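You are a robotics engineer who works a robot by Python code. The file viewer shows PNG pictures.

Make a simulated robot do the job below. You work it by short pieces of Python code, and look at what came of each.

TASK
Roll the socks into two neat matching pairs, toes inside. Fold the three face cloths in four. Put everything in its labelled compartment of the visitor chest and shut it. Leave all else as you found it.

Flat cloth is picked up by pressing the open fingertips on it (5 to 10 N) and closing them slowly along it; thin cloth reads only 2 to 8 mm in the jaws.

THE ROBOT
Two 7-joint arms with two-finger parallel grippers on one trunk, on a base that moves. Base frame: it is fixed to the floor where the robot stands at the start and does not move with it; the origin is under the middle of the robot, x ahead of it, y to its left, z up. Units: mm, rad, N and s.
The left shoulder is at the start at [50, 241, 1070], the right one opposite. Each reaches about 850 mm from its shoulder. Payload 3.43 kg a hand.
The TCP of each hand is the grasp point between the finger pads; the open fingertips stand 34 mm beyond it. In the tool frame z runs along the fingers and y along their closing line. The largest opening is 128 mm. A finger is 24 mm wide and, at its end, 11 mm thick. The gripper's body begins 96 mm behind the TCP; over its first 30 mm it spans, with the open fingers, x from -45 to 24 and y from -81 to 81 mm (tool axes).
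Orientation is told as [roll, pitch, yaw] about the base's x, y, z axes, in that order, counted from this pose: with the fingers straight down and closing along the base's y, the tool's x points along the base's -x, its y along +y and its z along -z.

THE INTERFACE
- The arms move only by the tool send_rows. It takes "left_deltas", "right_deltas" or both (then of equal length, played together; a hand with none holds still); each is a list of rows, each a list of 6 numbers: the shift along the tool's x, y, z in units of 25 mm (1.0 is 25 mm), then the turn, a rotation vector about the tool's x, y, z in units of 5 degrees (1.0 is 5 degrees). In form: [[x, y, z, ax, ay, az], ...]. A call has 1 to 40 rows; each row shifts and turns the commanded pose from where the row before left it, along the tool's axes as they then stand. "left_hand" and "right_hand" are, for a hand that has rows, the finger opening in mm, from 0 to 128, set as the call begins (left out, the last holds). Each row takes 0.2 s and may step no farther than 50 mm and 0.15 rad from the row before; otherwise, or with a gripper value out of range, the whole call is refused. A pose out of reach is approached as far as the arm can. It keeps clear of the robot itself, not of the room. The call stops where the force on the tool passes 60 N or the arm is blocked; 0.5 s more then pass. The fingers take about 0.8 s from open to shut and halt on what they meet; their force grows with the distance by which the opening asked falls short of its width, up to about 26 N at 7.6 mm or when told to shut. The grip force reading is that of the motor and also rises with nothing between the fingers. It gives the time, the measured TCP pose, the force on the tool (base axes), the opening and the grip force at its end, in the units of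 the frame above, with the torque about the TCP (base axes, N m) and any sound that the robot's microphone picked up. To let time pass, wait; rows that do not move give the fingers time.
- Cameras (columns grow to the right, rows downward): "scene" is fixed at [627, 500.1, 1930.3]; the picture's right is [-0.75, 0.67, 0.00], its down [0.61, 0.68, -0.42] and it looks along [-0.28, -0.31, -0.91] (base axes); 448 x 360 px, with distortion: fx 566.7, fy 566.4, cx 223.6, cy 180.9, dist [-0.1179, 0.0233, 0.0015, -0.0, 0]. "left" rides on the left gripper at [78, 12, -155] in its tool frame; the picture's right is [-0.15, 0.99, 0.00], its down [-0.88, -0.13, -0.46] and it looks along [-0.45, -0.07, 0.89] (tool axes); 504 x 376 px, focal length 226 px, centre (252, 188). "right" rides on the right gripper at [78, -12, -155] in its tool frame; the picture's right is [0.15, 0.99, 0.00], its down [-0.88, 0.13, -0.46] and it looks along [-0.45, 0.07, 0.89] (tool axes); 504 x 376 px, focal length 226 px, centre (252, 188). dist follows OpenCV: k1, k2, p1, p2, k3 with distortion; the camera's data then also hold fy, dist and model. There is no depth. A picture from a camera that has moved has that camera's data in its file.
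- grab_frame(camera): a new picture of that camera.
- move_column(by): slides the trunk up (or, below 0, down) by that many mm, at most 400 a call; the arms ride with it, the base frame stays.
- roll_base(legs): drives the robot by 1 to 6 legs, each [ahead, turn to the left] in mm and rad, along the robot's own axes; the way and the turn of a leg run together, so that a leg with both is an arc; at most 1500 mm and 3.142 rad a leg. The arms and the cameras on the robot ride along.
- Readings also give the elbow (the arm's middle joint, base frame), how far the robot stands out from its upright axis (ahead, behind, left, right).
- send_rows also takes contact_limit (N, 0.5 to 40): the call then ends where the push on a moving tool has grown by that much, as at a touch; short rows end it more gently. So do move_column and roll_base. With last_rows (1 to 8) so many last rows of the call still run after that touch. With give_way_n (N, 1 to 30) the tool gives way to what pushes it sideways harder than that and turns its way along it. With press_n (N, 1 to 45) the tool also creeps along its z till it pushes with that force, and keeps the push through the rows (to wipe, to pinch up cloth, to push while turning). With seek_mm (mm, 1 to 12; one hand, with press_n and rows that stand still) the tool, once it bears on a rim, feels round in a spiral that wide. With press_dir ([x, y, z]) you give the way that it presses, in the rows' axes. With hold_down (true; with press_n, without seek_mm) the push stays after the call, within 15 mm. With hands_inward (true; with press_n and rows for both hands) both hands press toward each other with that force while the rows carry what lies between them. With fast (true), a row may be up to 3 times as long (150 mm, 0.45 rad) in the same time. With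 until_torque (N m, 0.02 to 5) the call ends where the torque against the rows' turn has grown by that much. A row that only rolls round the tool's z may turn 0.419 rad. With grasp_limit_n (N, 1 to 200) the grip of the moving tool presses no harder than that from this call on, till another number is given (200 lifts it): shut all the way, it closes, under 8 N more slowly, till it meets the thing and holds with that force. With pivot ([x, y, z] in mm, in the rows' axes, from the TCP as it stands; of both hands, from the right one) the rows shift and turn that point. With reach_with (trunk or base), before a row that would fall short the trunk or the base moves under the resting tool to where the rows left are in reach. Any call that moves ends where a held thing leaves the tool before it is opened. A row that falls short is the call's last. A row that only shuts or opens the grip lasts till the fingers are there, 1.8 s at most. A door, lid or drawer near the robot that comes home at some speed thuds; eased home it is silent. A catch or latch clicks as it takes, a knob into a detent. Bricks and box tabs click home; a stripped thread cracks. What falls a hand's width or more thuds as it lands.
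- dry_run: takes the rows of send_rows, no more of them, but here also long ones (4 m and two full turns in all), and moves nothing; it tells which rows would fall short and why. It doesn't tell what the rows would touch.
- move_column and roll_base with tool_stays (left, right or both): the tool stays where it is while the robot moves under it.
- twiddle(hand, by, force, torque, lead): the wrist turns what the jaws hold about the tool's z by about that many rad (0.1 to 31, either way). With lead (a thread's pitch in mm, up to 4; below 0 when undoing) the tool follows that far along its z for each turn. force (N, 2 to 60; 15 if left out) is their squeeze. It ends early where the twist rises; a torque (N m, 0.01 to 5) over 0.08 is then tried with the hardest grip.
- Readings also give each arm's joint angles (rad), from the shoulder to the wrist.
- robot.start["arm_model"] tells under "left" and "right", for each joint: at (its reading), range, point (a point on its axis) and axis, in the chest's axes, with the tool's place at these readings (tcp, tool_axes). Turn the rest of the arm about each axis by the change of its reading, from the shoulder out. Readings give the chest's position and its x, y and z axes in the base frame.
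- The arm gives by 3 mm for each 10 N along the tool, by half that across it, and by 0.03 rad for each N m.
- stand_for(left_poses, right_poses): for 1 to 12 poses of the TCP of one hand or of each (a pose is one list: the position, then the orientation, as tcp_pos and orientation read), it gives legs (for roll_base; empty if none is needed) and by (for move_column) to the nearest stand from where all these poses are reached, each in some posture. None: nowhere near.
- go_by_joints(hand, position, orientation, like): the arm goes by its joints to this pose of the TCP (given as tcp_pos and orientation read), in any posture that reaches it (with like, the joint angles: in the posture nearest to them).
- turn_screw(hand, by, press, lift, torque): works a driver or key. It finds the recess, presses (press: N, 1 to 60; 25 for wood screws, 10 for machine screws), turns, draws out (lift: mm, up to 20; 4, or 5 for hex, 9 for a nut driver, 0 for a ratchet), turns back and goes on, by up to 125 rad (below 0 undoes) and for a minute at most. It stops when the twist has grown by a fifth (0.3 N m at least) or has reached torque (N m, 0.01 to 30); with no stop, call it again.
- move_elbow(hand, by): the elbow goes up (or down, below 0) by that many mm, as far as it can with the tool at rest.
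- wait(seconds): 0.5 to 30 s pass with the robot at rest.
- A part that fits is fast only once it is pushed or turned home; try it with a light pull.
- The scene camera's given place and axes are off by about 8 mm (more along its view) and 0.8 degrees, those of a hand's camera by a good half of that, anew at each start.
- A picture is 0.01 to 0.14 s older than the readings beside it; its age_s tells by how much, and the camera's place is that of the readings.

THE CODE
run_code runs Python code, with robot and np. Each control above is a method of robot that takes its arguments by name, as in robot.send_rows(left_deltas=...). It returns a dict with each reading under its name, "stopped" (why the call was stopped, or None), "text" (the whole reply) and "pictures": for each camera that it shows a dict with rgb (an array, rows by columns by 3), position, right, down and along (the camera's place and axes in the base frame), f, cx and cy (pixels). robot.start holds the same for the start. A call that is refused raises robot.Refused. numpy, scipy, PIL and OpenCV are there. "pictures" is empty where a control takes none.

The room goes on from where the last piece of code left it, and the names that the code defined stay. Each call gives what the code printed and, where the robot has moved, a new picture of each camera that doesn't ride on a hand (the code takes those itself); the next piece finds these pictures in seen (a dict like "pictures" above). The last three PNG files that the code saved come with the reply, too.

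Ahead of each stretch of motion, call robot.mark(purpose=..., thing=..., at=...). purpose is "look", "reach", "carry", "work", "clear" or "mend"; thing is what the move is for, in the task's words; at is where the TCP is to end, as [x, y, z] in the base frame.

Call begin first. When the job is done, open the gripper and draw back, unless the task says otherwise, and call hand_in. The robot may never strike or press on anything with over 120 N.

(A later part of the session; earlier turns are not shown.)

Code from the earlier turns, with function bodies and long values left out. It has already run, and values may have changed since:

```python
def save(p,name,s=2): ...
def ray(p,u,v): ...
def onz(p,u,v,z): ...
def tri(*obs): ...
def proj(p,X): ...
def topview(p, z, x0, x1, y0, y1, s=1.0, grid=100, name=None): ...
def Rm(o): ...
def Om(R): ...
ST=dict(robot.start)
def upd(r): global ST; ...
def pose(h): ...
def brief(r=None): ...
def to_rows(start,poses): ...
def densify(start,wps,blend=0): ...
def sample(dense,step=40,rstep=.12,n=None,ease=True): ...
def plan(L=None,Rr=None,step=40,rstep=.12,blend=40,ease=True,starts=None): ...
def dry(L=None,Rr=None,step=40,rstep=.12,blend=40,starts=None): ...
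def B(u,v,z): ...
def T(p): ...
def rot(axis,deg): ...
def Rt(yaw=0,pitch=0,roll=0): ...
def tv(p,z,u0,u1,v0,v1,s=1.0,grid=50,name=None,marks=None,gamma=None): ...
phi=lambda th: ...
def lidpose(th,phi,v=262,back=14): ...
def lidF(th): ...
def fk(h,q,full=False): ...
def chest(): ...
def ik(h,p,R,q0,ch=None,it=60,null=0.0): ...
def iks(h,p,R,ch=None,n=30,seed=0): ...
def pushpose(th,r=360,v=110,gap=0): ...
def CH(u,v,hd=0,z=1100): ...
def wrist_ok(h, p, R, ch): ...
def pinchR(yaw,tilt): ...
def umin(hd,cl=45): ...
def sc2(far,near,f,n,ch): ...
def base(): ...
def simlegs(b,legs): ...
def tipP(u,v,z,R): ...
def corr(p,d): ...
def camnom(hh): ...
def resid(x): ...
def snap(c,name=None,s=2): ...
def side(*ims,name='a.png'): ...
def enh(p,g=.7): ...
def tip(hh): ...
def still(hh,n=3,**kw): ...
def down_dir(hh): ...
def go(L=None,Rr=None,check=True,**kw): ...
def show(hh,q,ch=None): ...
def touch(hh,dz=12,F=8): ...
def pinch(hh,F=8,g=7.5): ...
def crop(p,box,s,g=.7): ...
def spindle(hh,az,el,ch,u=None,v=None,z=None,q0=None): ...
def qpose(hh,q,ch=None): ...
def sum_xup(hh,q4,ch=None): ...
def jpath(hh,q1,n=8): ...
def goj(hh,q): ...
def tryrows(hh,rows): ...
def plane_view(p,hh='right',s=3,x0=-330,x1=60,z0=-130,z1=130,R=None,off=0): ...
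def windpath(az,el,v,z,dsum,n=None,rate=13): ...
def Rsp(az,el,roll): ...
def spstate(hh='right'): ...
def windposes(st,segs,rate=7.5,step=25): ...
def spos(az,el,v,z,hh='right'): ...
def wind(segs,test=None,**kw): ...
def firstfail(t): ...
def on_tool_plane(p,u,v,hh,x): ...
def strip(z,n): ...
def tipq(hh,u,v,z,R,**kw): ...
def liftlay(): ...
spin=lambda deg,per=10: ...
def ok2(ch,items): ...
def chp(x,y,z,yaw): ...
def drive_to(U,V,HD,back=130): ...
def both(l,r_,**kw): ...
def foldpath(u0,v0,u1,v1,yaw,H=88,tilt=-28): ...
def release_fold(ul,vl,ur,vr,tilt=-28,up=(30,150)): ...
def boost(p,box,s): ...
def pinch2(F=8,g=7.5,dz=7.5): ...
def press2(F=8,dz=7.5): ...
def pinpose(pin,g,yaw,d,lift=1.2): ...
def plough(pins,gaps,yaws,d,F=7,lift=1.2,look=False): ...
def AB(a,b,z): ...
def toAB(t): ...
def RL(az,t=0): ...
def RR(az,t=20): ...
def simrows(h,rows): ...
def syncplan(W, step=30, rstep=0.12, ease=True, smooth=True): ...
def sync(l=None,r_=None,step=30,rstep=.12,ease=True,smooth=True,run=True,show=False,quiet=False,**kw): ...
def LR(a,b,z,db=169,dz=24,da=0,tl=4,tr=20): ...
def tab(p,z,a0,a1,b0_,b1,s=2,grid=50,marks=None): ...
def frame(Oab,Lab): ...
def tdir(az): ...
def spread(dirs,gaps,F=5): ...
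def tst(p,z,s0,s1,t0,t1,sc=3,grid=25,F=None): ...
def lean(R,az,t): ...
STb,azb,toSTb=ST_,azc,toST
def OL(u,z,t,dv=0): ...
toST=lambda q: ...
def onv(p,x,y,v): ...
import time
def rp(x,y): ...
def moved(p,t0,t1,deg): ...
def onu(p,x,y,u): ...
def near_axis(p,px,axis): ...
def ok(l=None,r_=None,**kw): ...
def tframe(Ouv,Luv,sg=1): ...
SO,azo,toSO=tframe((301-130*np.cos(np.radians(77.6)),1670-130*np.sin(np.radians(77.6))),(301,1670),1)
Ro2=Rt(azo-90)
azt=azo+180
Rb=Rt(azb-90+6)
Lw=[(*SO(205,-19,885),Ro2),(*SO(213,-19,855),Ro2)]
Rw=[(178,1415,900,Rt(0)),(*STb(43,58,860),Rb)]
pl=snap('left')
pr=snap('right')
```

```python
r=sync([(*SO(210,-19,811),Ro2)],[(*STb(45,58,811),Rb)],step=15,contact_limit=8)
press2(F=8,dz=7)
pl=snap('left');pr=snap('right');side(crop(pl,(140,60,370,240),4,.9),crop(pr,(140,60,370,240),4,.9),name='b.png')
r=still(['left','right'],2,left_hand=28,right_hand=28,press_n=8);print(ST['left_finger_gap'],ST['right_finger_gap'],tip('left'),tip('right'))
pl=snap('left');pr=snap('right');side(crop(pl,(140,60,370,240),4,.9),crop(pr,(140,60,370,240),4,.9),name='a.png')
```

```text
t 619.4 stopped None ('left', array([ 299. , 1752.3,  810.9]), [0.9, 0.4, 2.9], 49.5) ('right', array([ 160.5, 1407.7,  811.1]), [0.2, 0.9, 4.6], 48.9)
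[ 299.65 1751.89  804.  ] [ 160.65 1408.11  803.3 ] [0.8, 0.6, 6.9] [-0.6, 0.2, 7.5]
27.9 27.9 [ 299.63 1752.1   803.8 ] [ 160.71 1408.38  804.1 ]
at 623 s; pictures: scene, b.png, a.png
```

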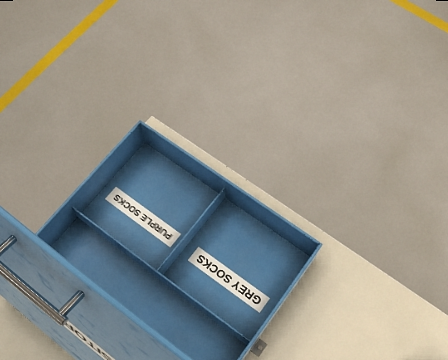

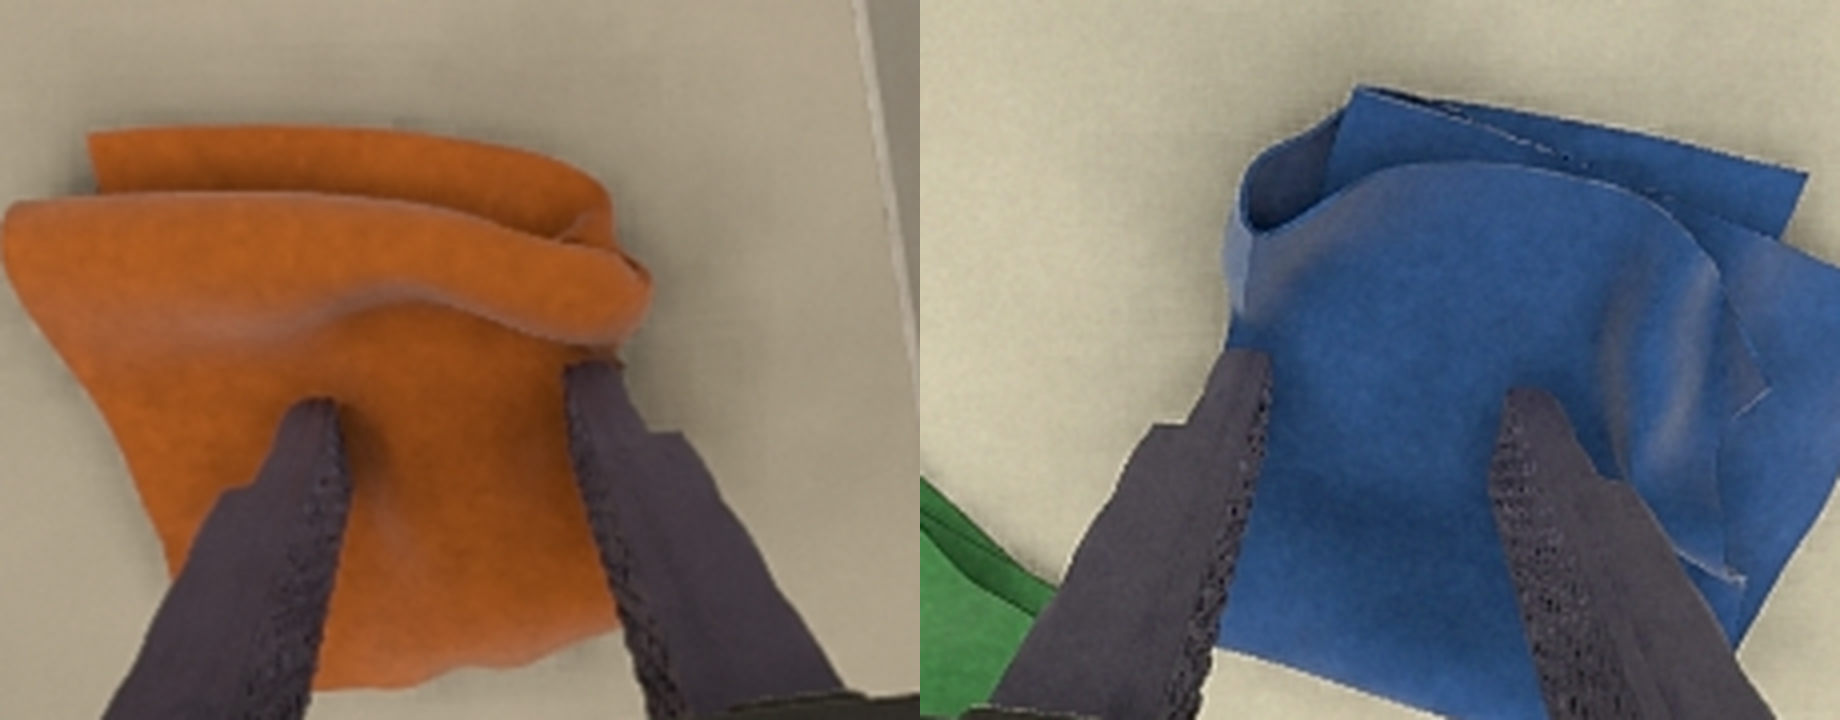

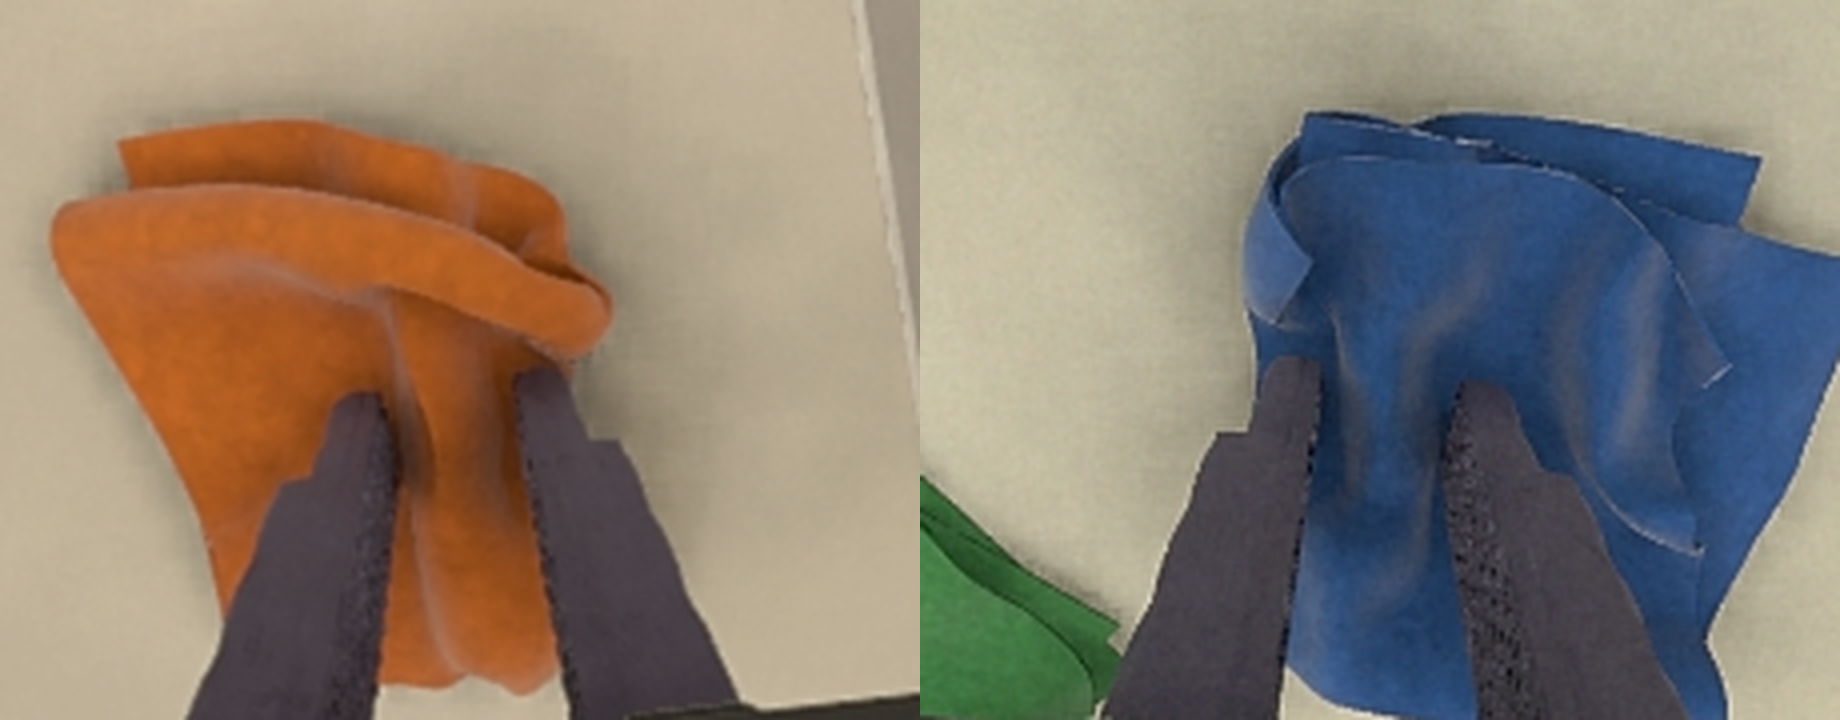

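```python
r=still(['left','right'],3,left_hand=0,right_hand=0,press_n=7);print(ST['left_finger_gap'],ST['right_finger_gap'],ST['left_gripper_force'],ST['right_gripper_force'],tip('left'),tip('right'))
pl=snap('left');pr=snap('right');side(crop(pl,(140,60,370,240),4,.9),crop(pr,(140,60,370,240),4,.9),name='a.png')
```

```text
7.2 7.8 16.5 18.5 [ 299.13 1751.7   804.9 ] [ 161.02 1408.63  804.2 ]
at 625 s; pictures: scene, a.png
```

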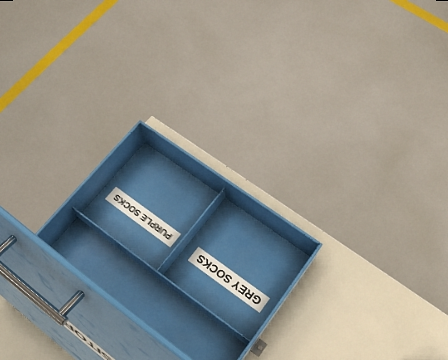

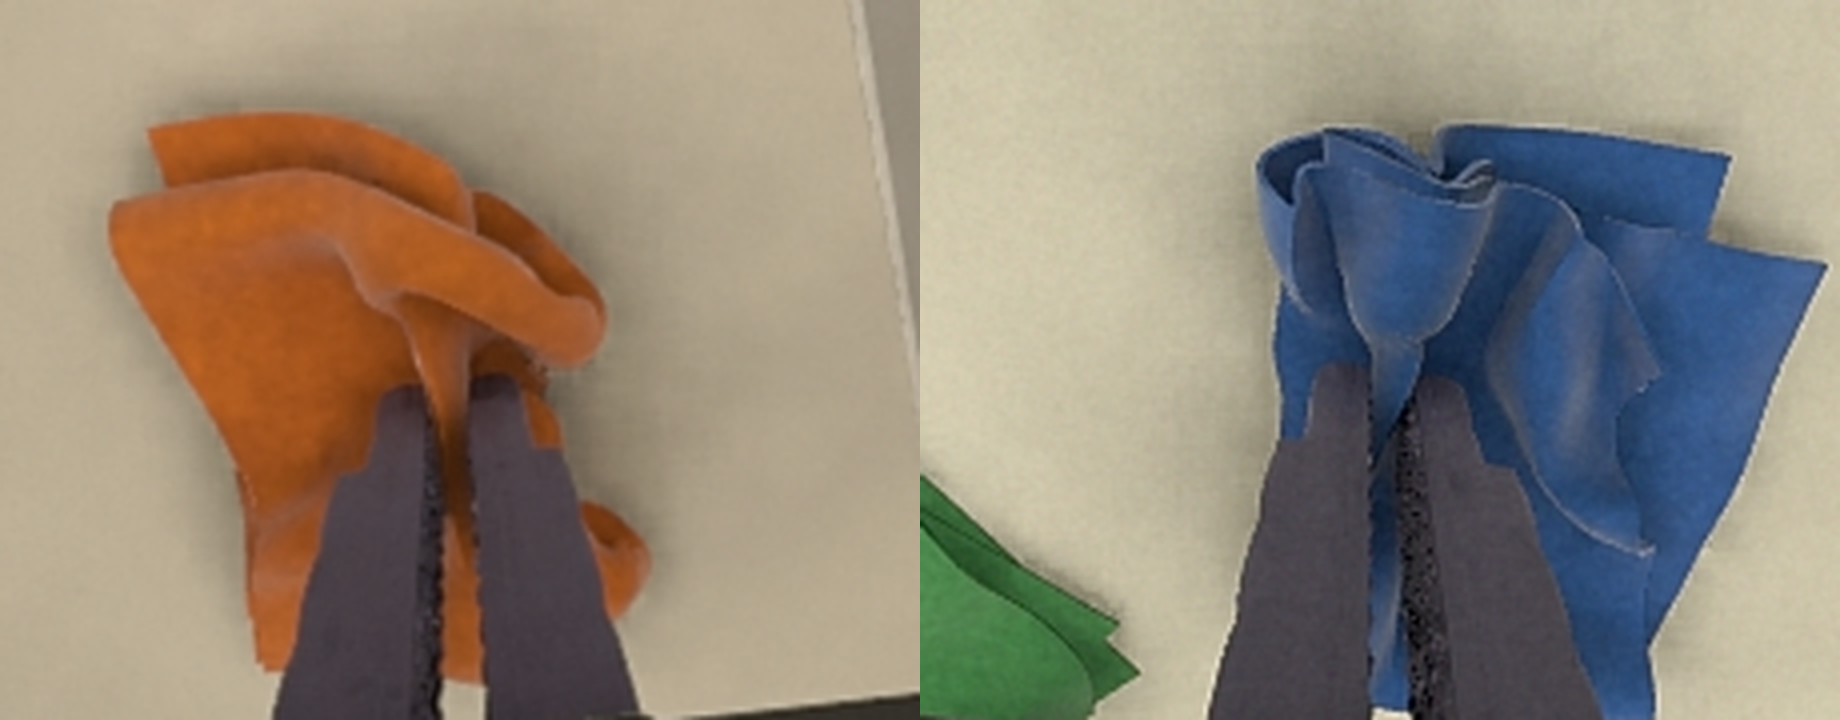

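```python
robot.mark(purpose='carry',thing='orange and blue face cloths',at=[float(x) for x in tipP(355,395,815,Rt(90))[0]])
tl,tr=tip('left'),tip('right')
r=sync([(tl[0],tl[1],850,Ro2),(tl[0]-25,tl[1]+5,925,Ro2)],[(tr[0],tr[1],850,Rb),(tr[0],tr[1],925,Rb)],step=20)
time.sleep(1.5)
pl=snap('left');pr=snap('right');side(crop(pl,(140,60,370,240),4,.9),crop(pr,(140,60,370,240),4,.9),name='a.png')
print([l for l in ST['text'].split('\n') if 'stands' in l])
```

```text
t 627.2 stopped None ('left', array([ 273.6, 1756.4,  922.6]), [0.8, 0.3, -0.1], 6.9) ('right', array([ 160.3, 1407.6,  922. ]), [-0.7, 0.2, -0.7], 6.9)
['stands out: [520.0, 280.0, 470.0, 540.0]']
at 628 s; pictures: scene, a.png
```

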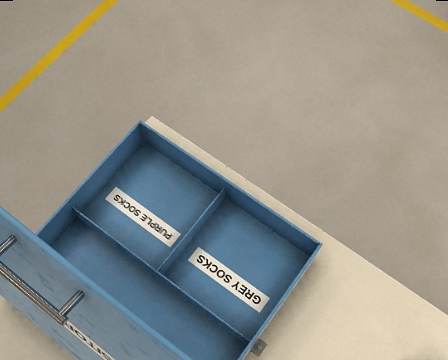

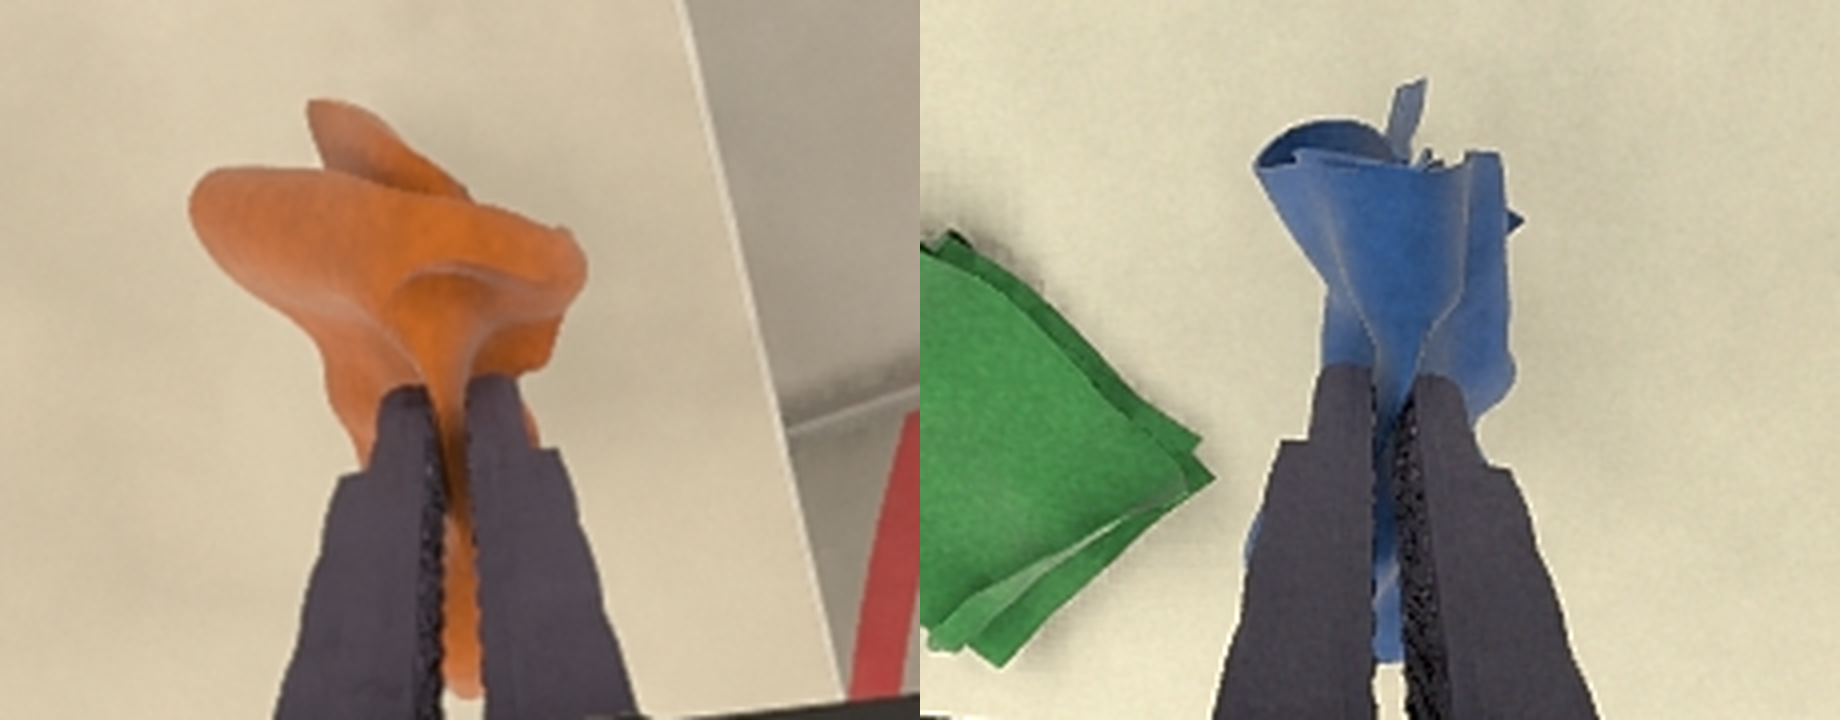

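```python
b_=base()
def REL(x,y,z,yaw,b=None):
    b=base() if b is None else b;c,s=np.cos(np.radians(b[2])),np.sin(np.radians(b[2]))
    return (b[0]+c*x-s*y,b[1]+s*x+c*y,z,Rt(yaw+b[2]))
Lw=[REL(420,165,985,35),REL(370,175,1025,88)];Rw=[REL(362,-185,985,-60),REL(370,-175,1025,-88)]
print(ok(Lw,Rw))
# the same hand poses as will be needed at the chest, tested relative to the present stand
U0,V0=-185,253
for y in (142,):
    l=[REL(370,175,1025,88)]+[(*REL(x,y,z,90)[:3],lean(REL(x,y,z,90)[3],b_[2],t)) for x,z,t in[(520,960,20),(610,900,20),(545,815,0)]]
    r_=[REL(370,-175,1025,-88)]+[(*REL(x,-y,z,-90)[:3],lean(REL(x,-y,z,-90)[3],b_[2],t)) for x,z,t in[(520,960,20),(610,900,20),(545,815,0)]]
    print(ok(Lw[:1]+l,Rw[:1]+r_,step=45,rstep=.14))
legs=drive_to(U0,V0,0,back=190)
```

```text
OK
OK
[[-190.0, -0.4], [0.0, -1.1585756897237318], [1194.3080179533456, 0.0], [309.30729552587997, 1.5707963267948966]] [[-381.91 1644.22  -23.62]
 [-381.91 1644.22  -90.  ]
 [-381.91  449.91  -90.  ]
 [-185.    253.      0.  ]]
at 628 s; pictures: scene
```

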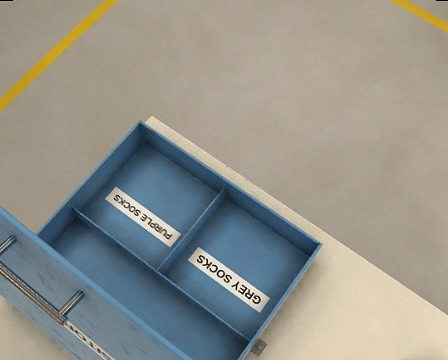

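```python
r=sync(Lw,Rw,step=30,rstep=.12)
print([l for l in ST['text'].split('\n') if 'stands' in l])
r=upd(robot.roll_base(legs=legs));brief(r)
print(base(),tip('left'),tip('right'))
pl=snap('left');pr=snap('right');side(crop(pl,(0,0,504,376),1.8),crop(pr,(0,0,504,376),1.8),name='a.png')
```

```text
t 631.7 stopped None ('left', array([ 175.3, 1776. , 1023.9]), [1.0, 0.8, 0.2], 6.6) ('right', array([ 171.4, 1424.8, 1024.4]), [-0.9, 0.9, 0.3], 6.6)
['stands out: [440.0, 280.0, 510.0, 520.0]']
t 645.7 stopped None
  left [390.2, 350.2, 1057.7] [-0.002, 0.002, 1.744] F [0.0, 1.2, 1.1] gap 6.6 g 15.2
  right [461.9, 6.1, 1058.6] [0.0, 0.002, -1.333] F [0.3, 1.8, 1.1] gap 5.1 g 25.9
   cut short: leg 4
[-181.83  261.5     0.11] [ 188.8   430.98 1023.7 ] [ 189.77   79.63 1024.6 ]
at 646 s; pictures: scene, a.png
```

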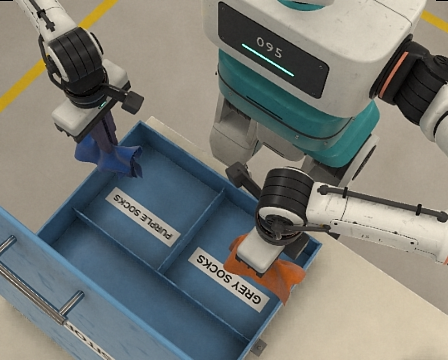

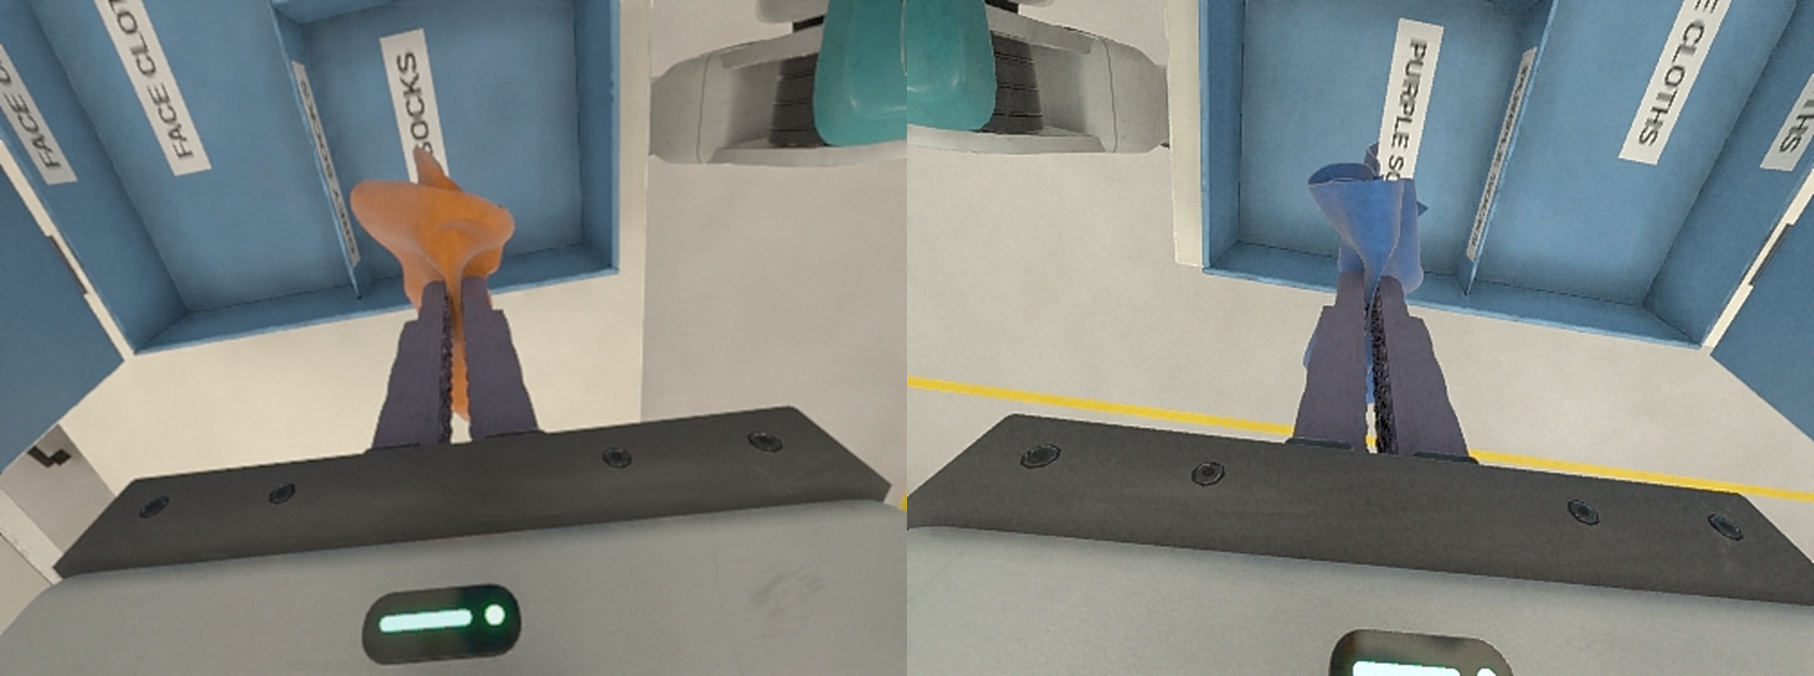

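```python
ps=snap('scene')
for nm,p,q,zs in [('BL floor',pl,(187,312),(804,810)),('BL rim',pl,(135,352),(897,)),('FL rim',pl,(619,270),(897,)),('FL floor',pl,(583,245),(804,810)),('div L top',pl,(360,297),(850,860,870)),('div L foot',pl,(350,283),(804,810)),
   ('BR floor',pr,(1643-907,302),(804,810)),('BR rim',pr,(1703-907,346),(897,)),('FR rim',pr,(1203-907,270),(897,)),('FR floor',pr,(1238-907,241),(804,810)),('div R top',pr,(1468-907,294),(850,860,870)),('div R foot',pr,(1476-907,280),(804,810))]:
    print(nm,[T(onz(p,q[0]/1.8,q[1]/1.8,z)).round() for z in zs])
side(crop(ps,(50,110,170,200),7,.9),crop(ps,(200,210,330,320),6,.9),name='a.png')
side(tv(pl,806,40,530,200,520,1.7,50),tv(pr,806,40,530,0,320,1.7,50),name='b.png')
```

```text
BL floor [array([497., 480., 804.]), array([492., 479., 810.])]
BL rim [array([489., 480., 897.])]
FL rim [array([ 63., 478., 897.])]
FL floor [array([ 66., 480., 804.]), array([ 67., 478., 810.])]
div L top [array([291., 480., 850.]), array([288., 477., 860.]), array([285., 473., 870.])]
div L foot [array([311., 479., 804.]), array([309., 477., 810.])]
BR floor [array([500.,  42., 804.]), array([495.,  43., 810.])]
BR rim [array([497.,  38., 897.])]
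FR rim [array([ 65.,  31., 897.])]
FR floor [array([ 68.,  32., 804.]), array([ 70.,  34., 810.])]
div R top [array([296.,  33., 850.]), array([293.,  36., 860.]), array([290.,  40., 870.])]
div R foot [array([316.,  34., 804.]), array([314.,  36., 810.])]
at 646 s; pictures: a.png, b.png
```

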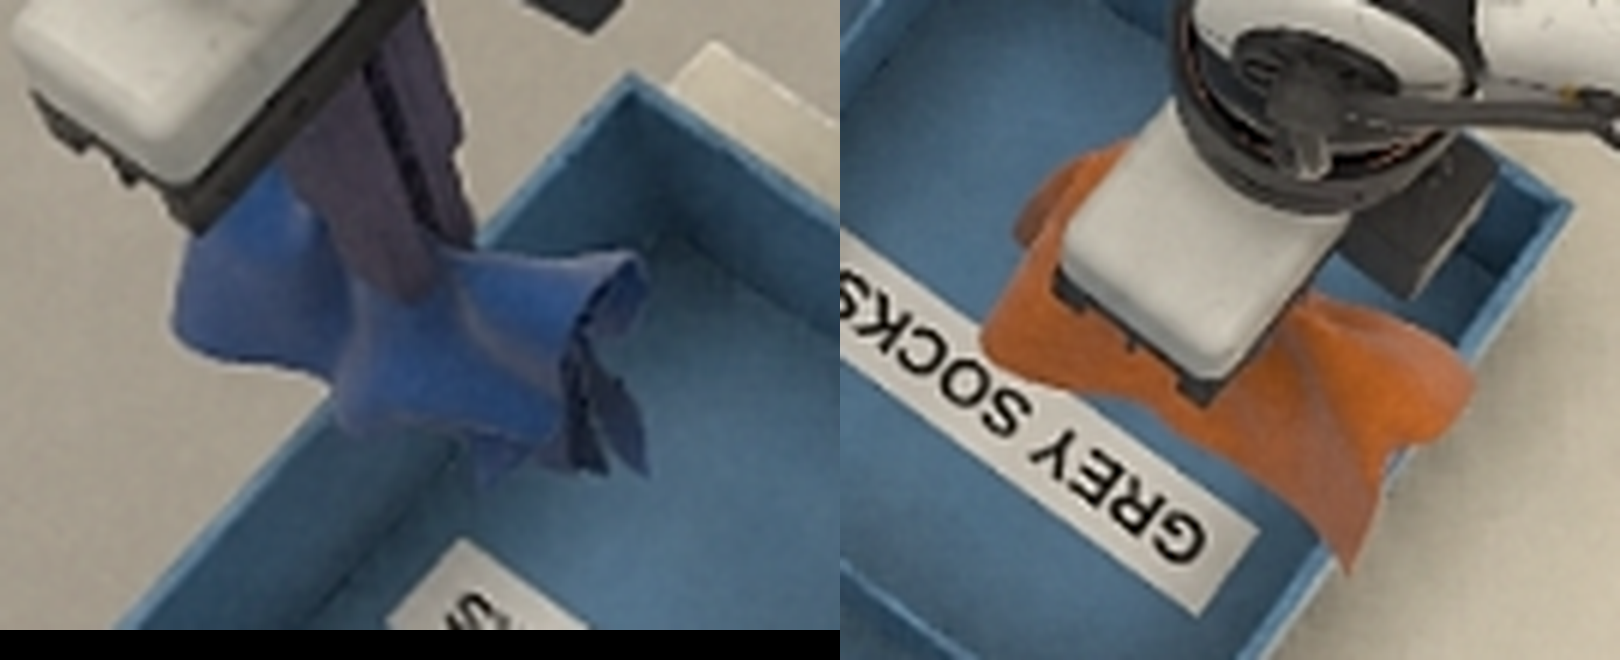

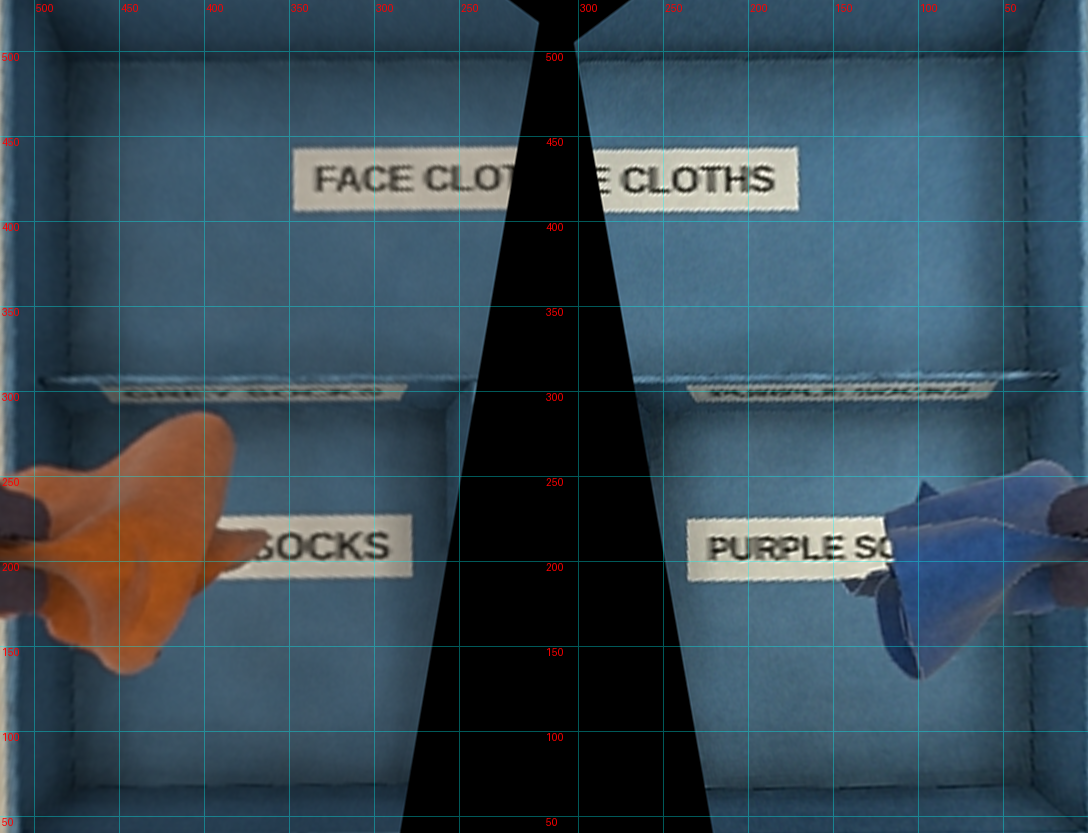

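```python
RcL,RcR=Rt(90),Rt(-90)
Lw=[(270,408,1005,lean(RcL,0,14)),(380,402,950,lean(RcL,0,28)),(430,402,888,lean(RcL,0,28)),(394,402,852,lean(RcL,0,16)),(348,402,832,lean(RcL,0,2))]
Rw=[(270,103,1015,lean(RcR,0,14)),(385,110,970,lean(RcR,0,28)),(434,110,908,lean(RcR,0,28)),(396,110,864,lean(RcR,0,16)),(348,110,834,lean(RcR,0,2))]
print(ok(Lw,Rw,step=20,rstep=.08))
robot.mark(purpose='carry',thing='orange and blue face cloths',at=[float(x) for x in tipP(356,402,809,RcL)[0]])
r=sync(Lw,Rw,step=20,rstep=.08)
pl=snap('left');pr=snap('right');side(crop(pl,(120,50,370,240),3.7,.8),crop(pr,(140,50,390,240),3.7,.8),name='a.png')
```

```text
OK
t 651.2 stopped None ('left', array([347.4, 401.8, 831.3]), [1.5, -0.5, 1.8], 6.6) ('right', array([348.4, 109.6, 834. ]), [-0.4, 0.9, 1.3], 5.1)
at 651 s; pictures: scene, a.png
```

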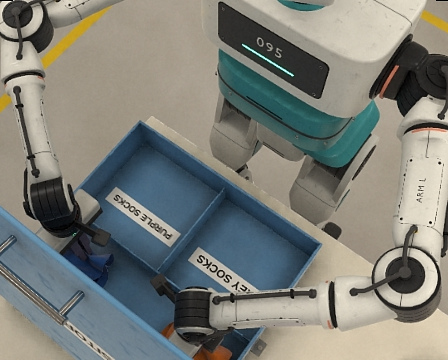

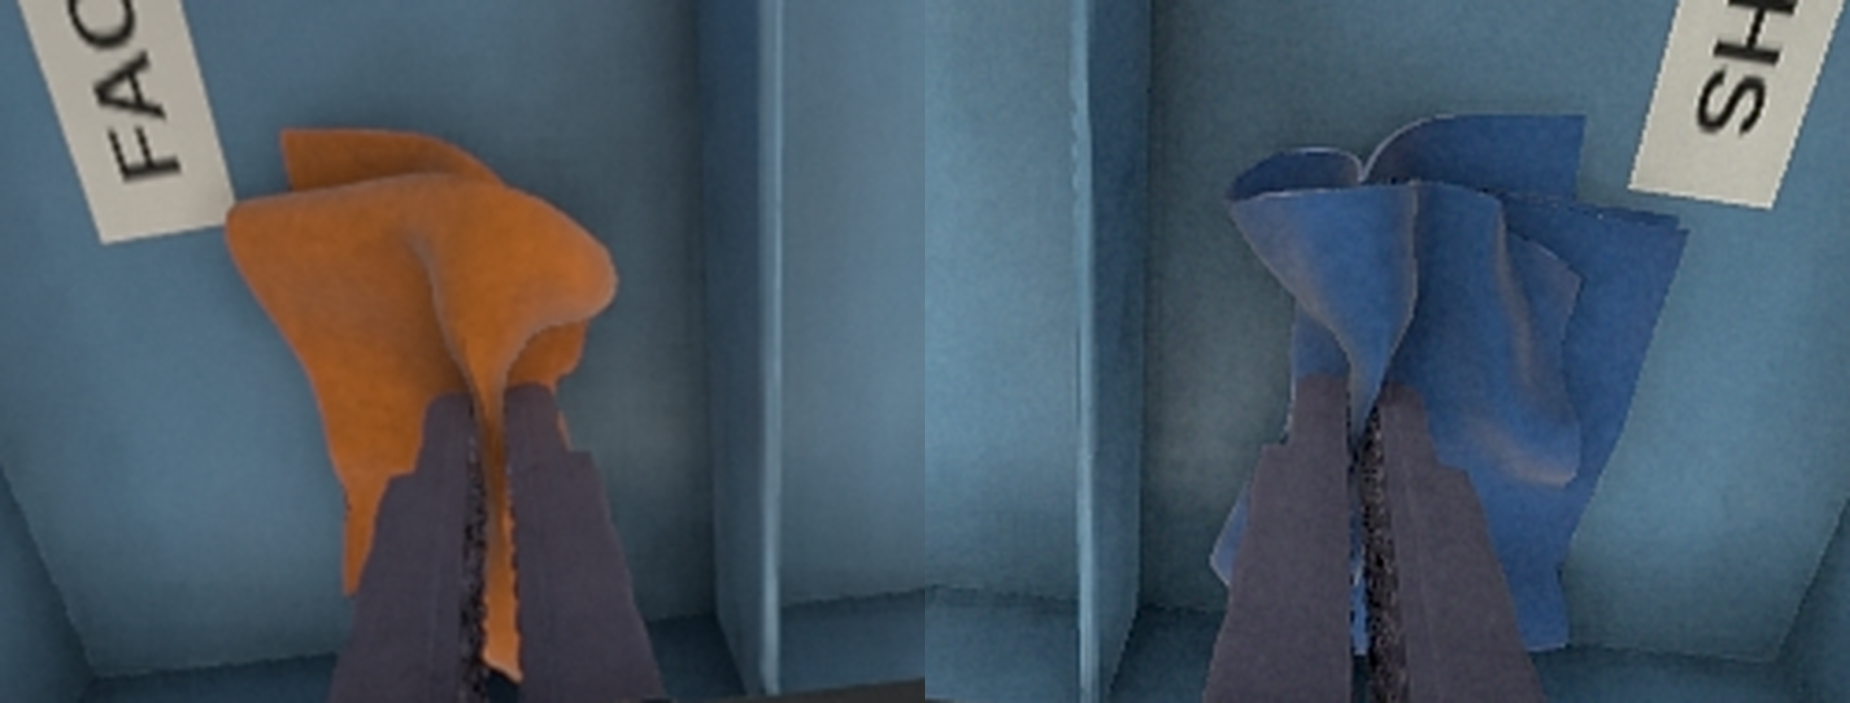

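```python
r=sync([(358,401,816,RcL)],[(358,110,816,RcR)],step=9,contact_limit=7)
press2(F=7,dz=6)
r=still(['left','right'],2,left_hand=28,right_hand=28,press_n=7);print(ST['left_finger_gap'],ST['right_finger_gap'],tip('left'),tip('right'))
pl=snap('left');pr=snap('right');side(crop(pl,(120,50,370,240),3.7,.8),crop(pr,(140,50,390,240),3.7,.8),name='b.png')
r=still(['left','right'],2,left_hand=50,right_hand=50,press_n=7);print(ST['left_finger_gap'],ST['right_finger_gap'],tip('left'),tip('right'),ST['left_contact_force'],ST['right_contact_force'])
pl=snap('left');pr=snap('right');side(crop(pl,(120,50,370,240),3.7,.8),crop(pr,(140,50,390,240),3.7,.8),name='a.png')
```

```text
t 652.6 stopped None ('left', array([358.3, 401.1, 817.2]), [-0.6, 0.0, 2.9], 6.6) ('right', array([357.7, 110. , 817. ]), [-0.3, -0.1, 3.6], 5.1)
t 653.8 stopped stopped in row 2 (right hand): the force on the tool changed by as much as was asked; the commanded pose now lies on the row's line, as far along as the tool got
  left [562.4, 355.2, 847.0] [-0.004, 0.0, 1.773] F [-0.4, -0.3, 4.0] gap 6.6 g 15.3
  right [620.6, 69.7, 848.6] [0.005, 0.003, -1.37] F [-0.9, 0.6, 4.3] gap 5.1 g 25.7
   left joints allow a turn about the tool's z of: [5.411, -0.524] | right joints allow a turn about the tool's z of: [0.524, -5.411] | stopped in row 2 (right hand): the force on the tool changed by as much as was asked; the commanded pose now lies on the row's line, as far along as the tool got
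[358.65 401.11 812.1 ] [358.34 109.94 814.2 ] [-0.8, -0.4, 7.2] [-1.5, 0.4, 6.2]
27.6 28.2 [358.72 400.99 809.6 ] [357.61 110.03 810.7 ]
49.2 49.5 [358.69 400.95 809.3 ] [357.65 110.05 809.5 ] [0.3, -0.4, 6.8] [-1.8, 0.9, 6.7]
at 657 s; pictures: scene, b.png, a.png
```

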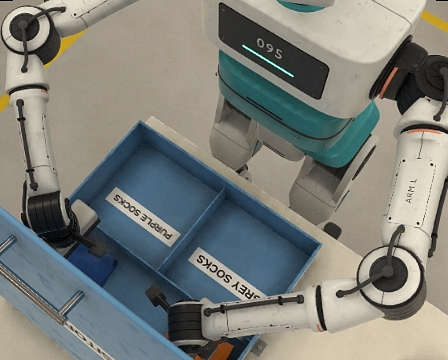

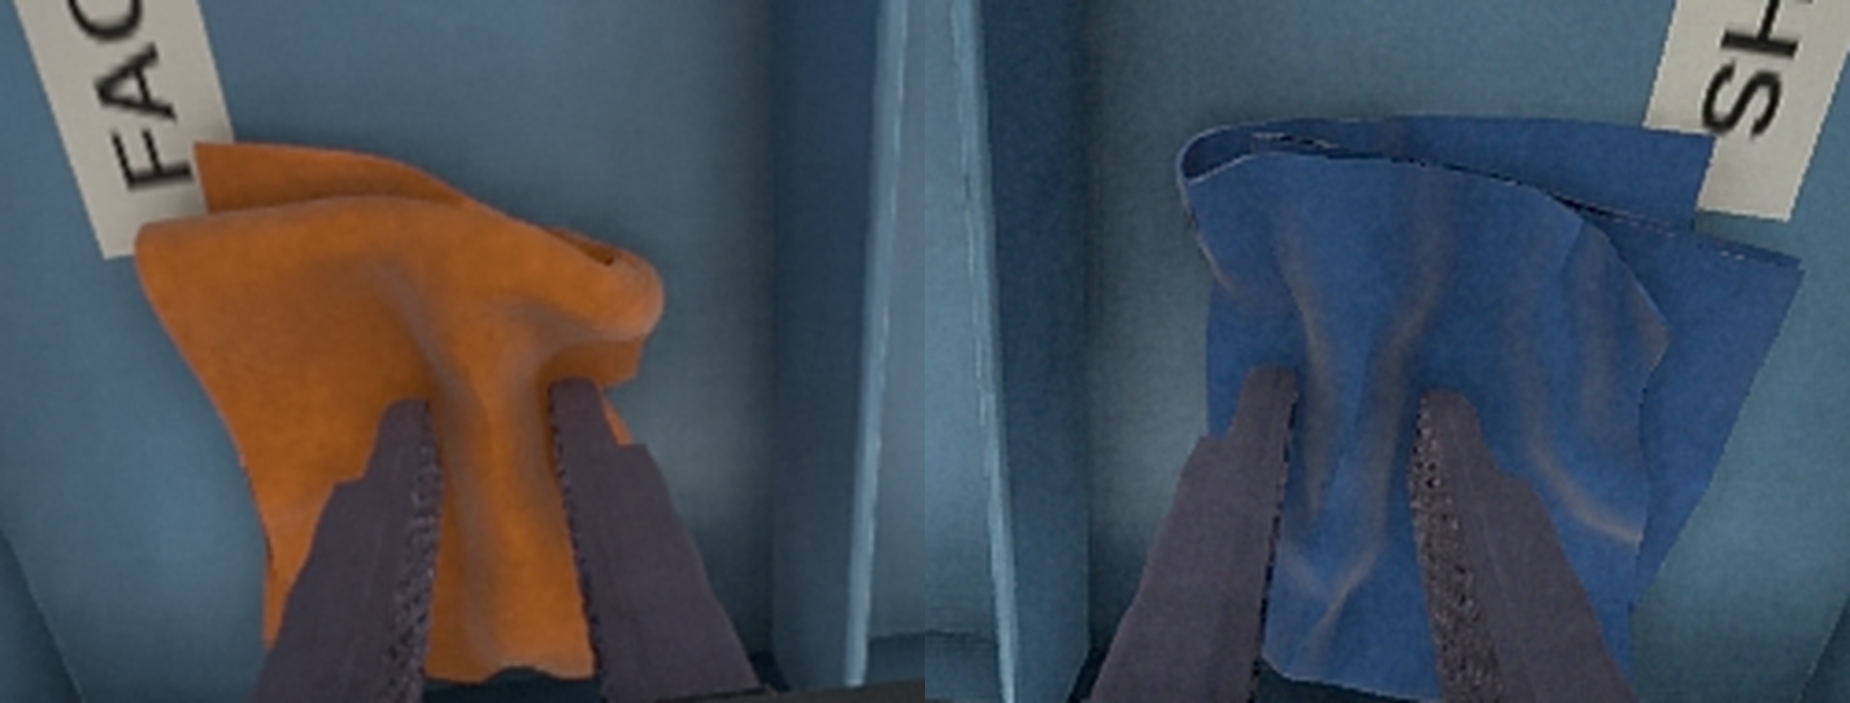

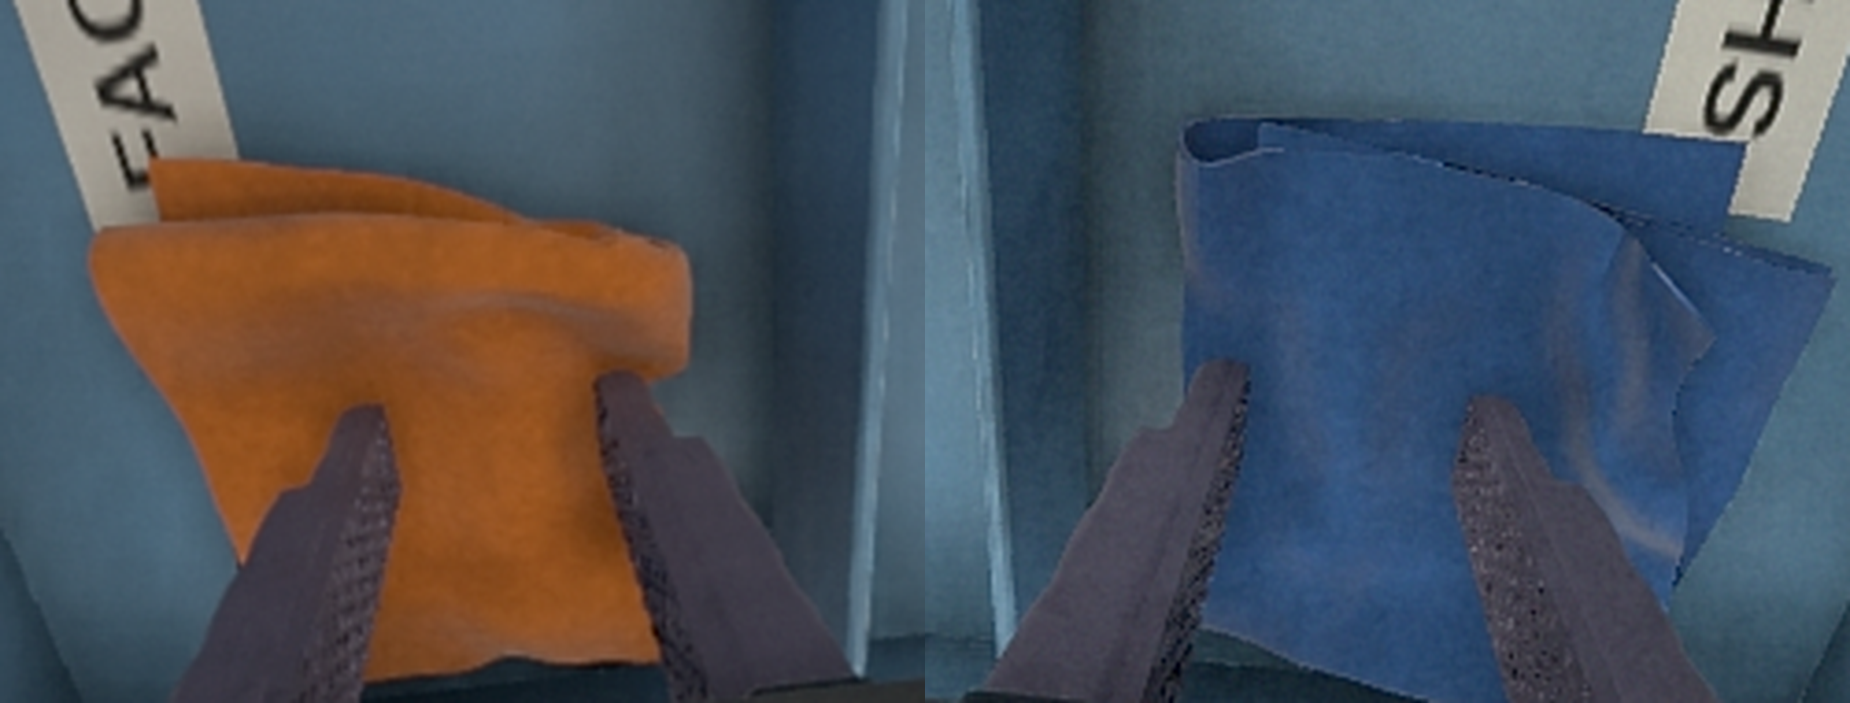

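```python
robot.mark(purpose='clear',thing='orange and blue face cloths',at=[float(x) for x in tipP(340,415,905,RcL)[0]])
r=sync([(358,401,850,RcL),(345,415,905,RcL)],[(358,110,850,RcR),(345,96,905,RcR)],step=22)
pl=snap('left');pr=snap('right');side(crop(pl,(120,50,370,240),3.7,.8),crop(pr,(140,50,390,240),3.7,.8),name='a.png')
side(tv(pl,813,280,510,290,500,4,25),tv(pr,813,280,510,10,220,4,25),name='b.png')
```

```text
t 658.3 stopped None ('left', array([345.4, 416. , 902.5]), [-0.3, -1.4, -1.1], 49.5) ('right', array([345.8,  96.1, 902.7]), [-0.9, 1.3, 1.1], 50.1)
at 658 s; pictures: scene, a.png, b.png
```

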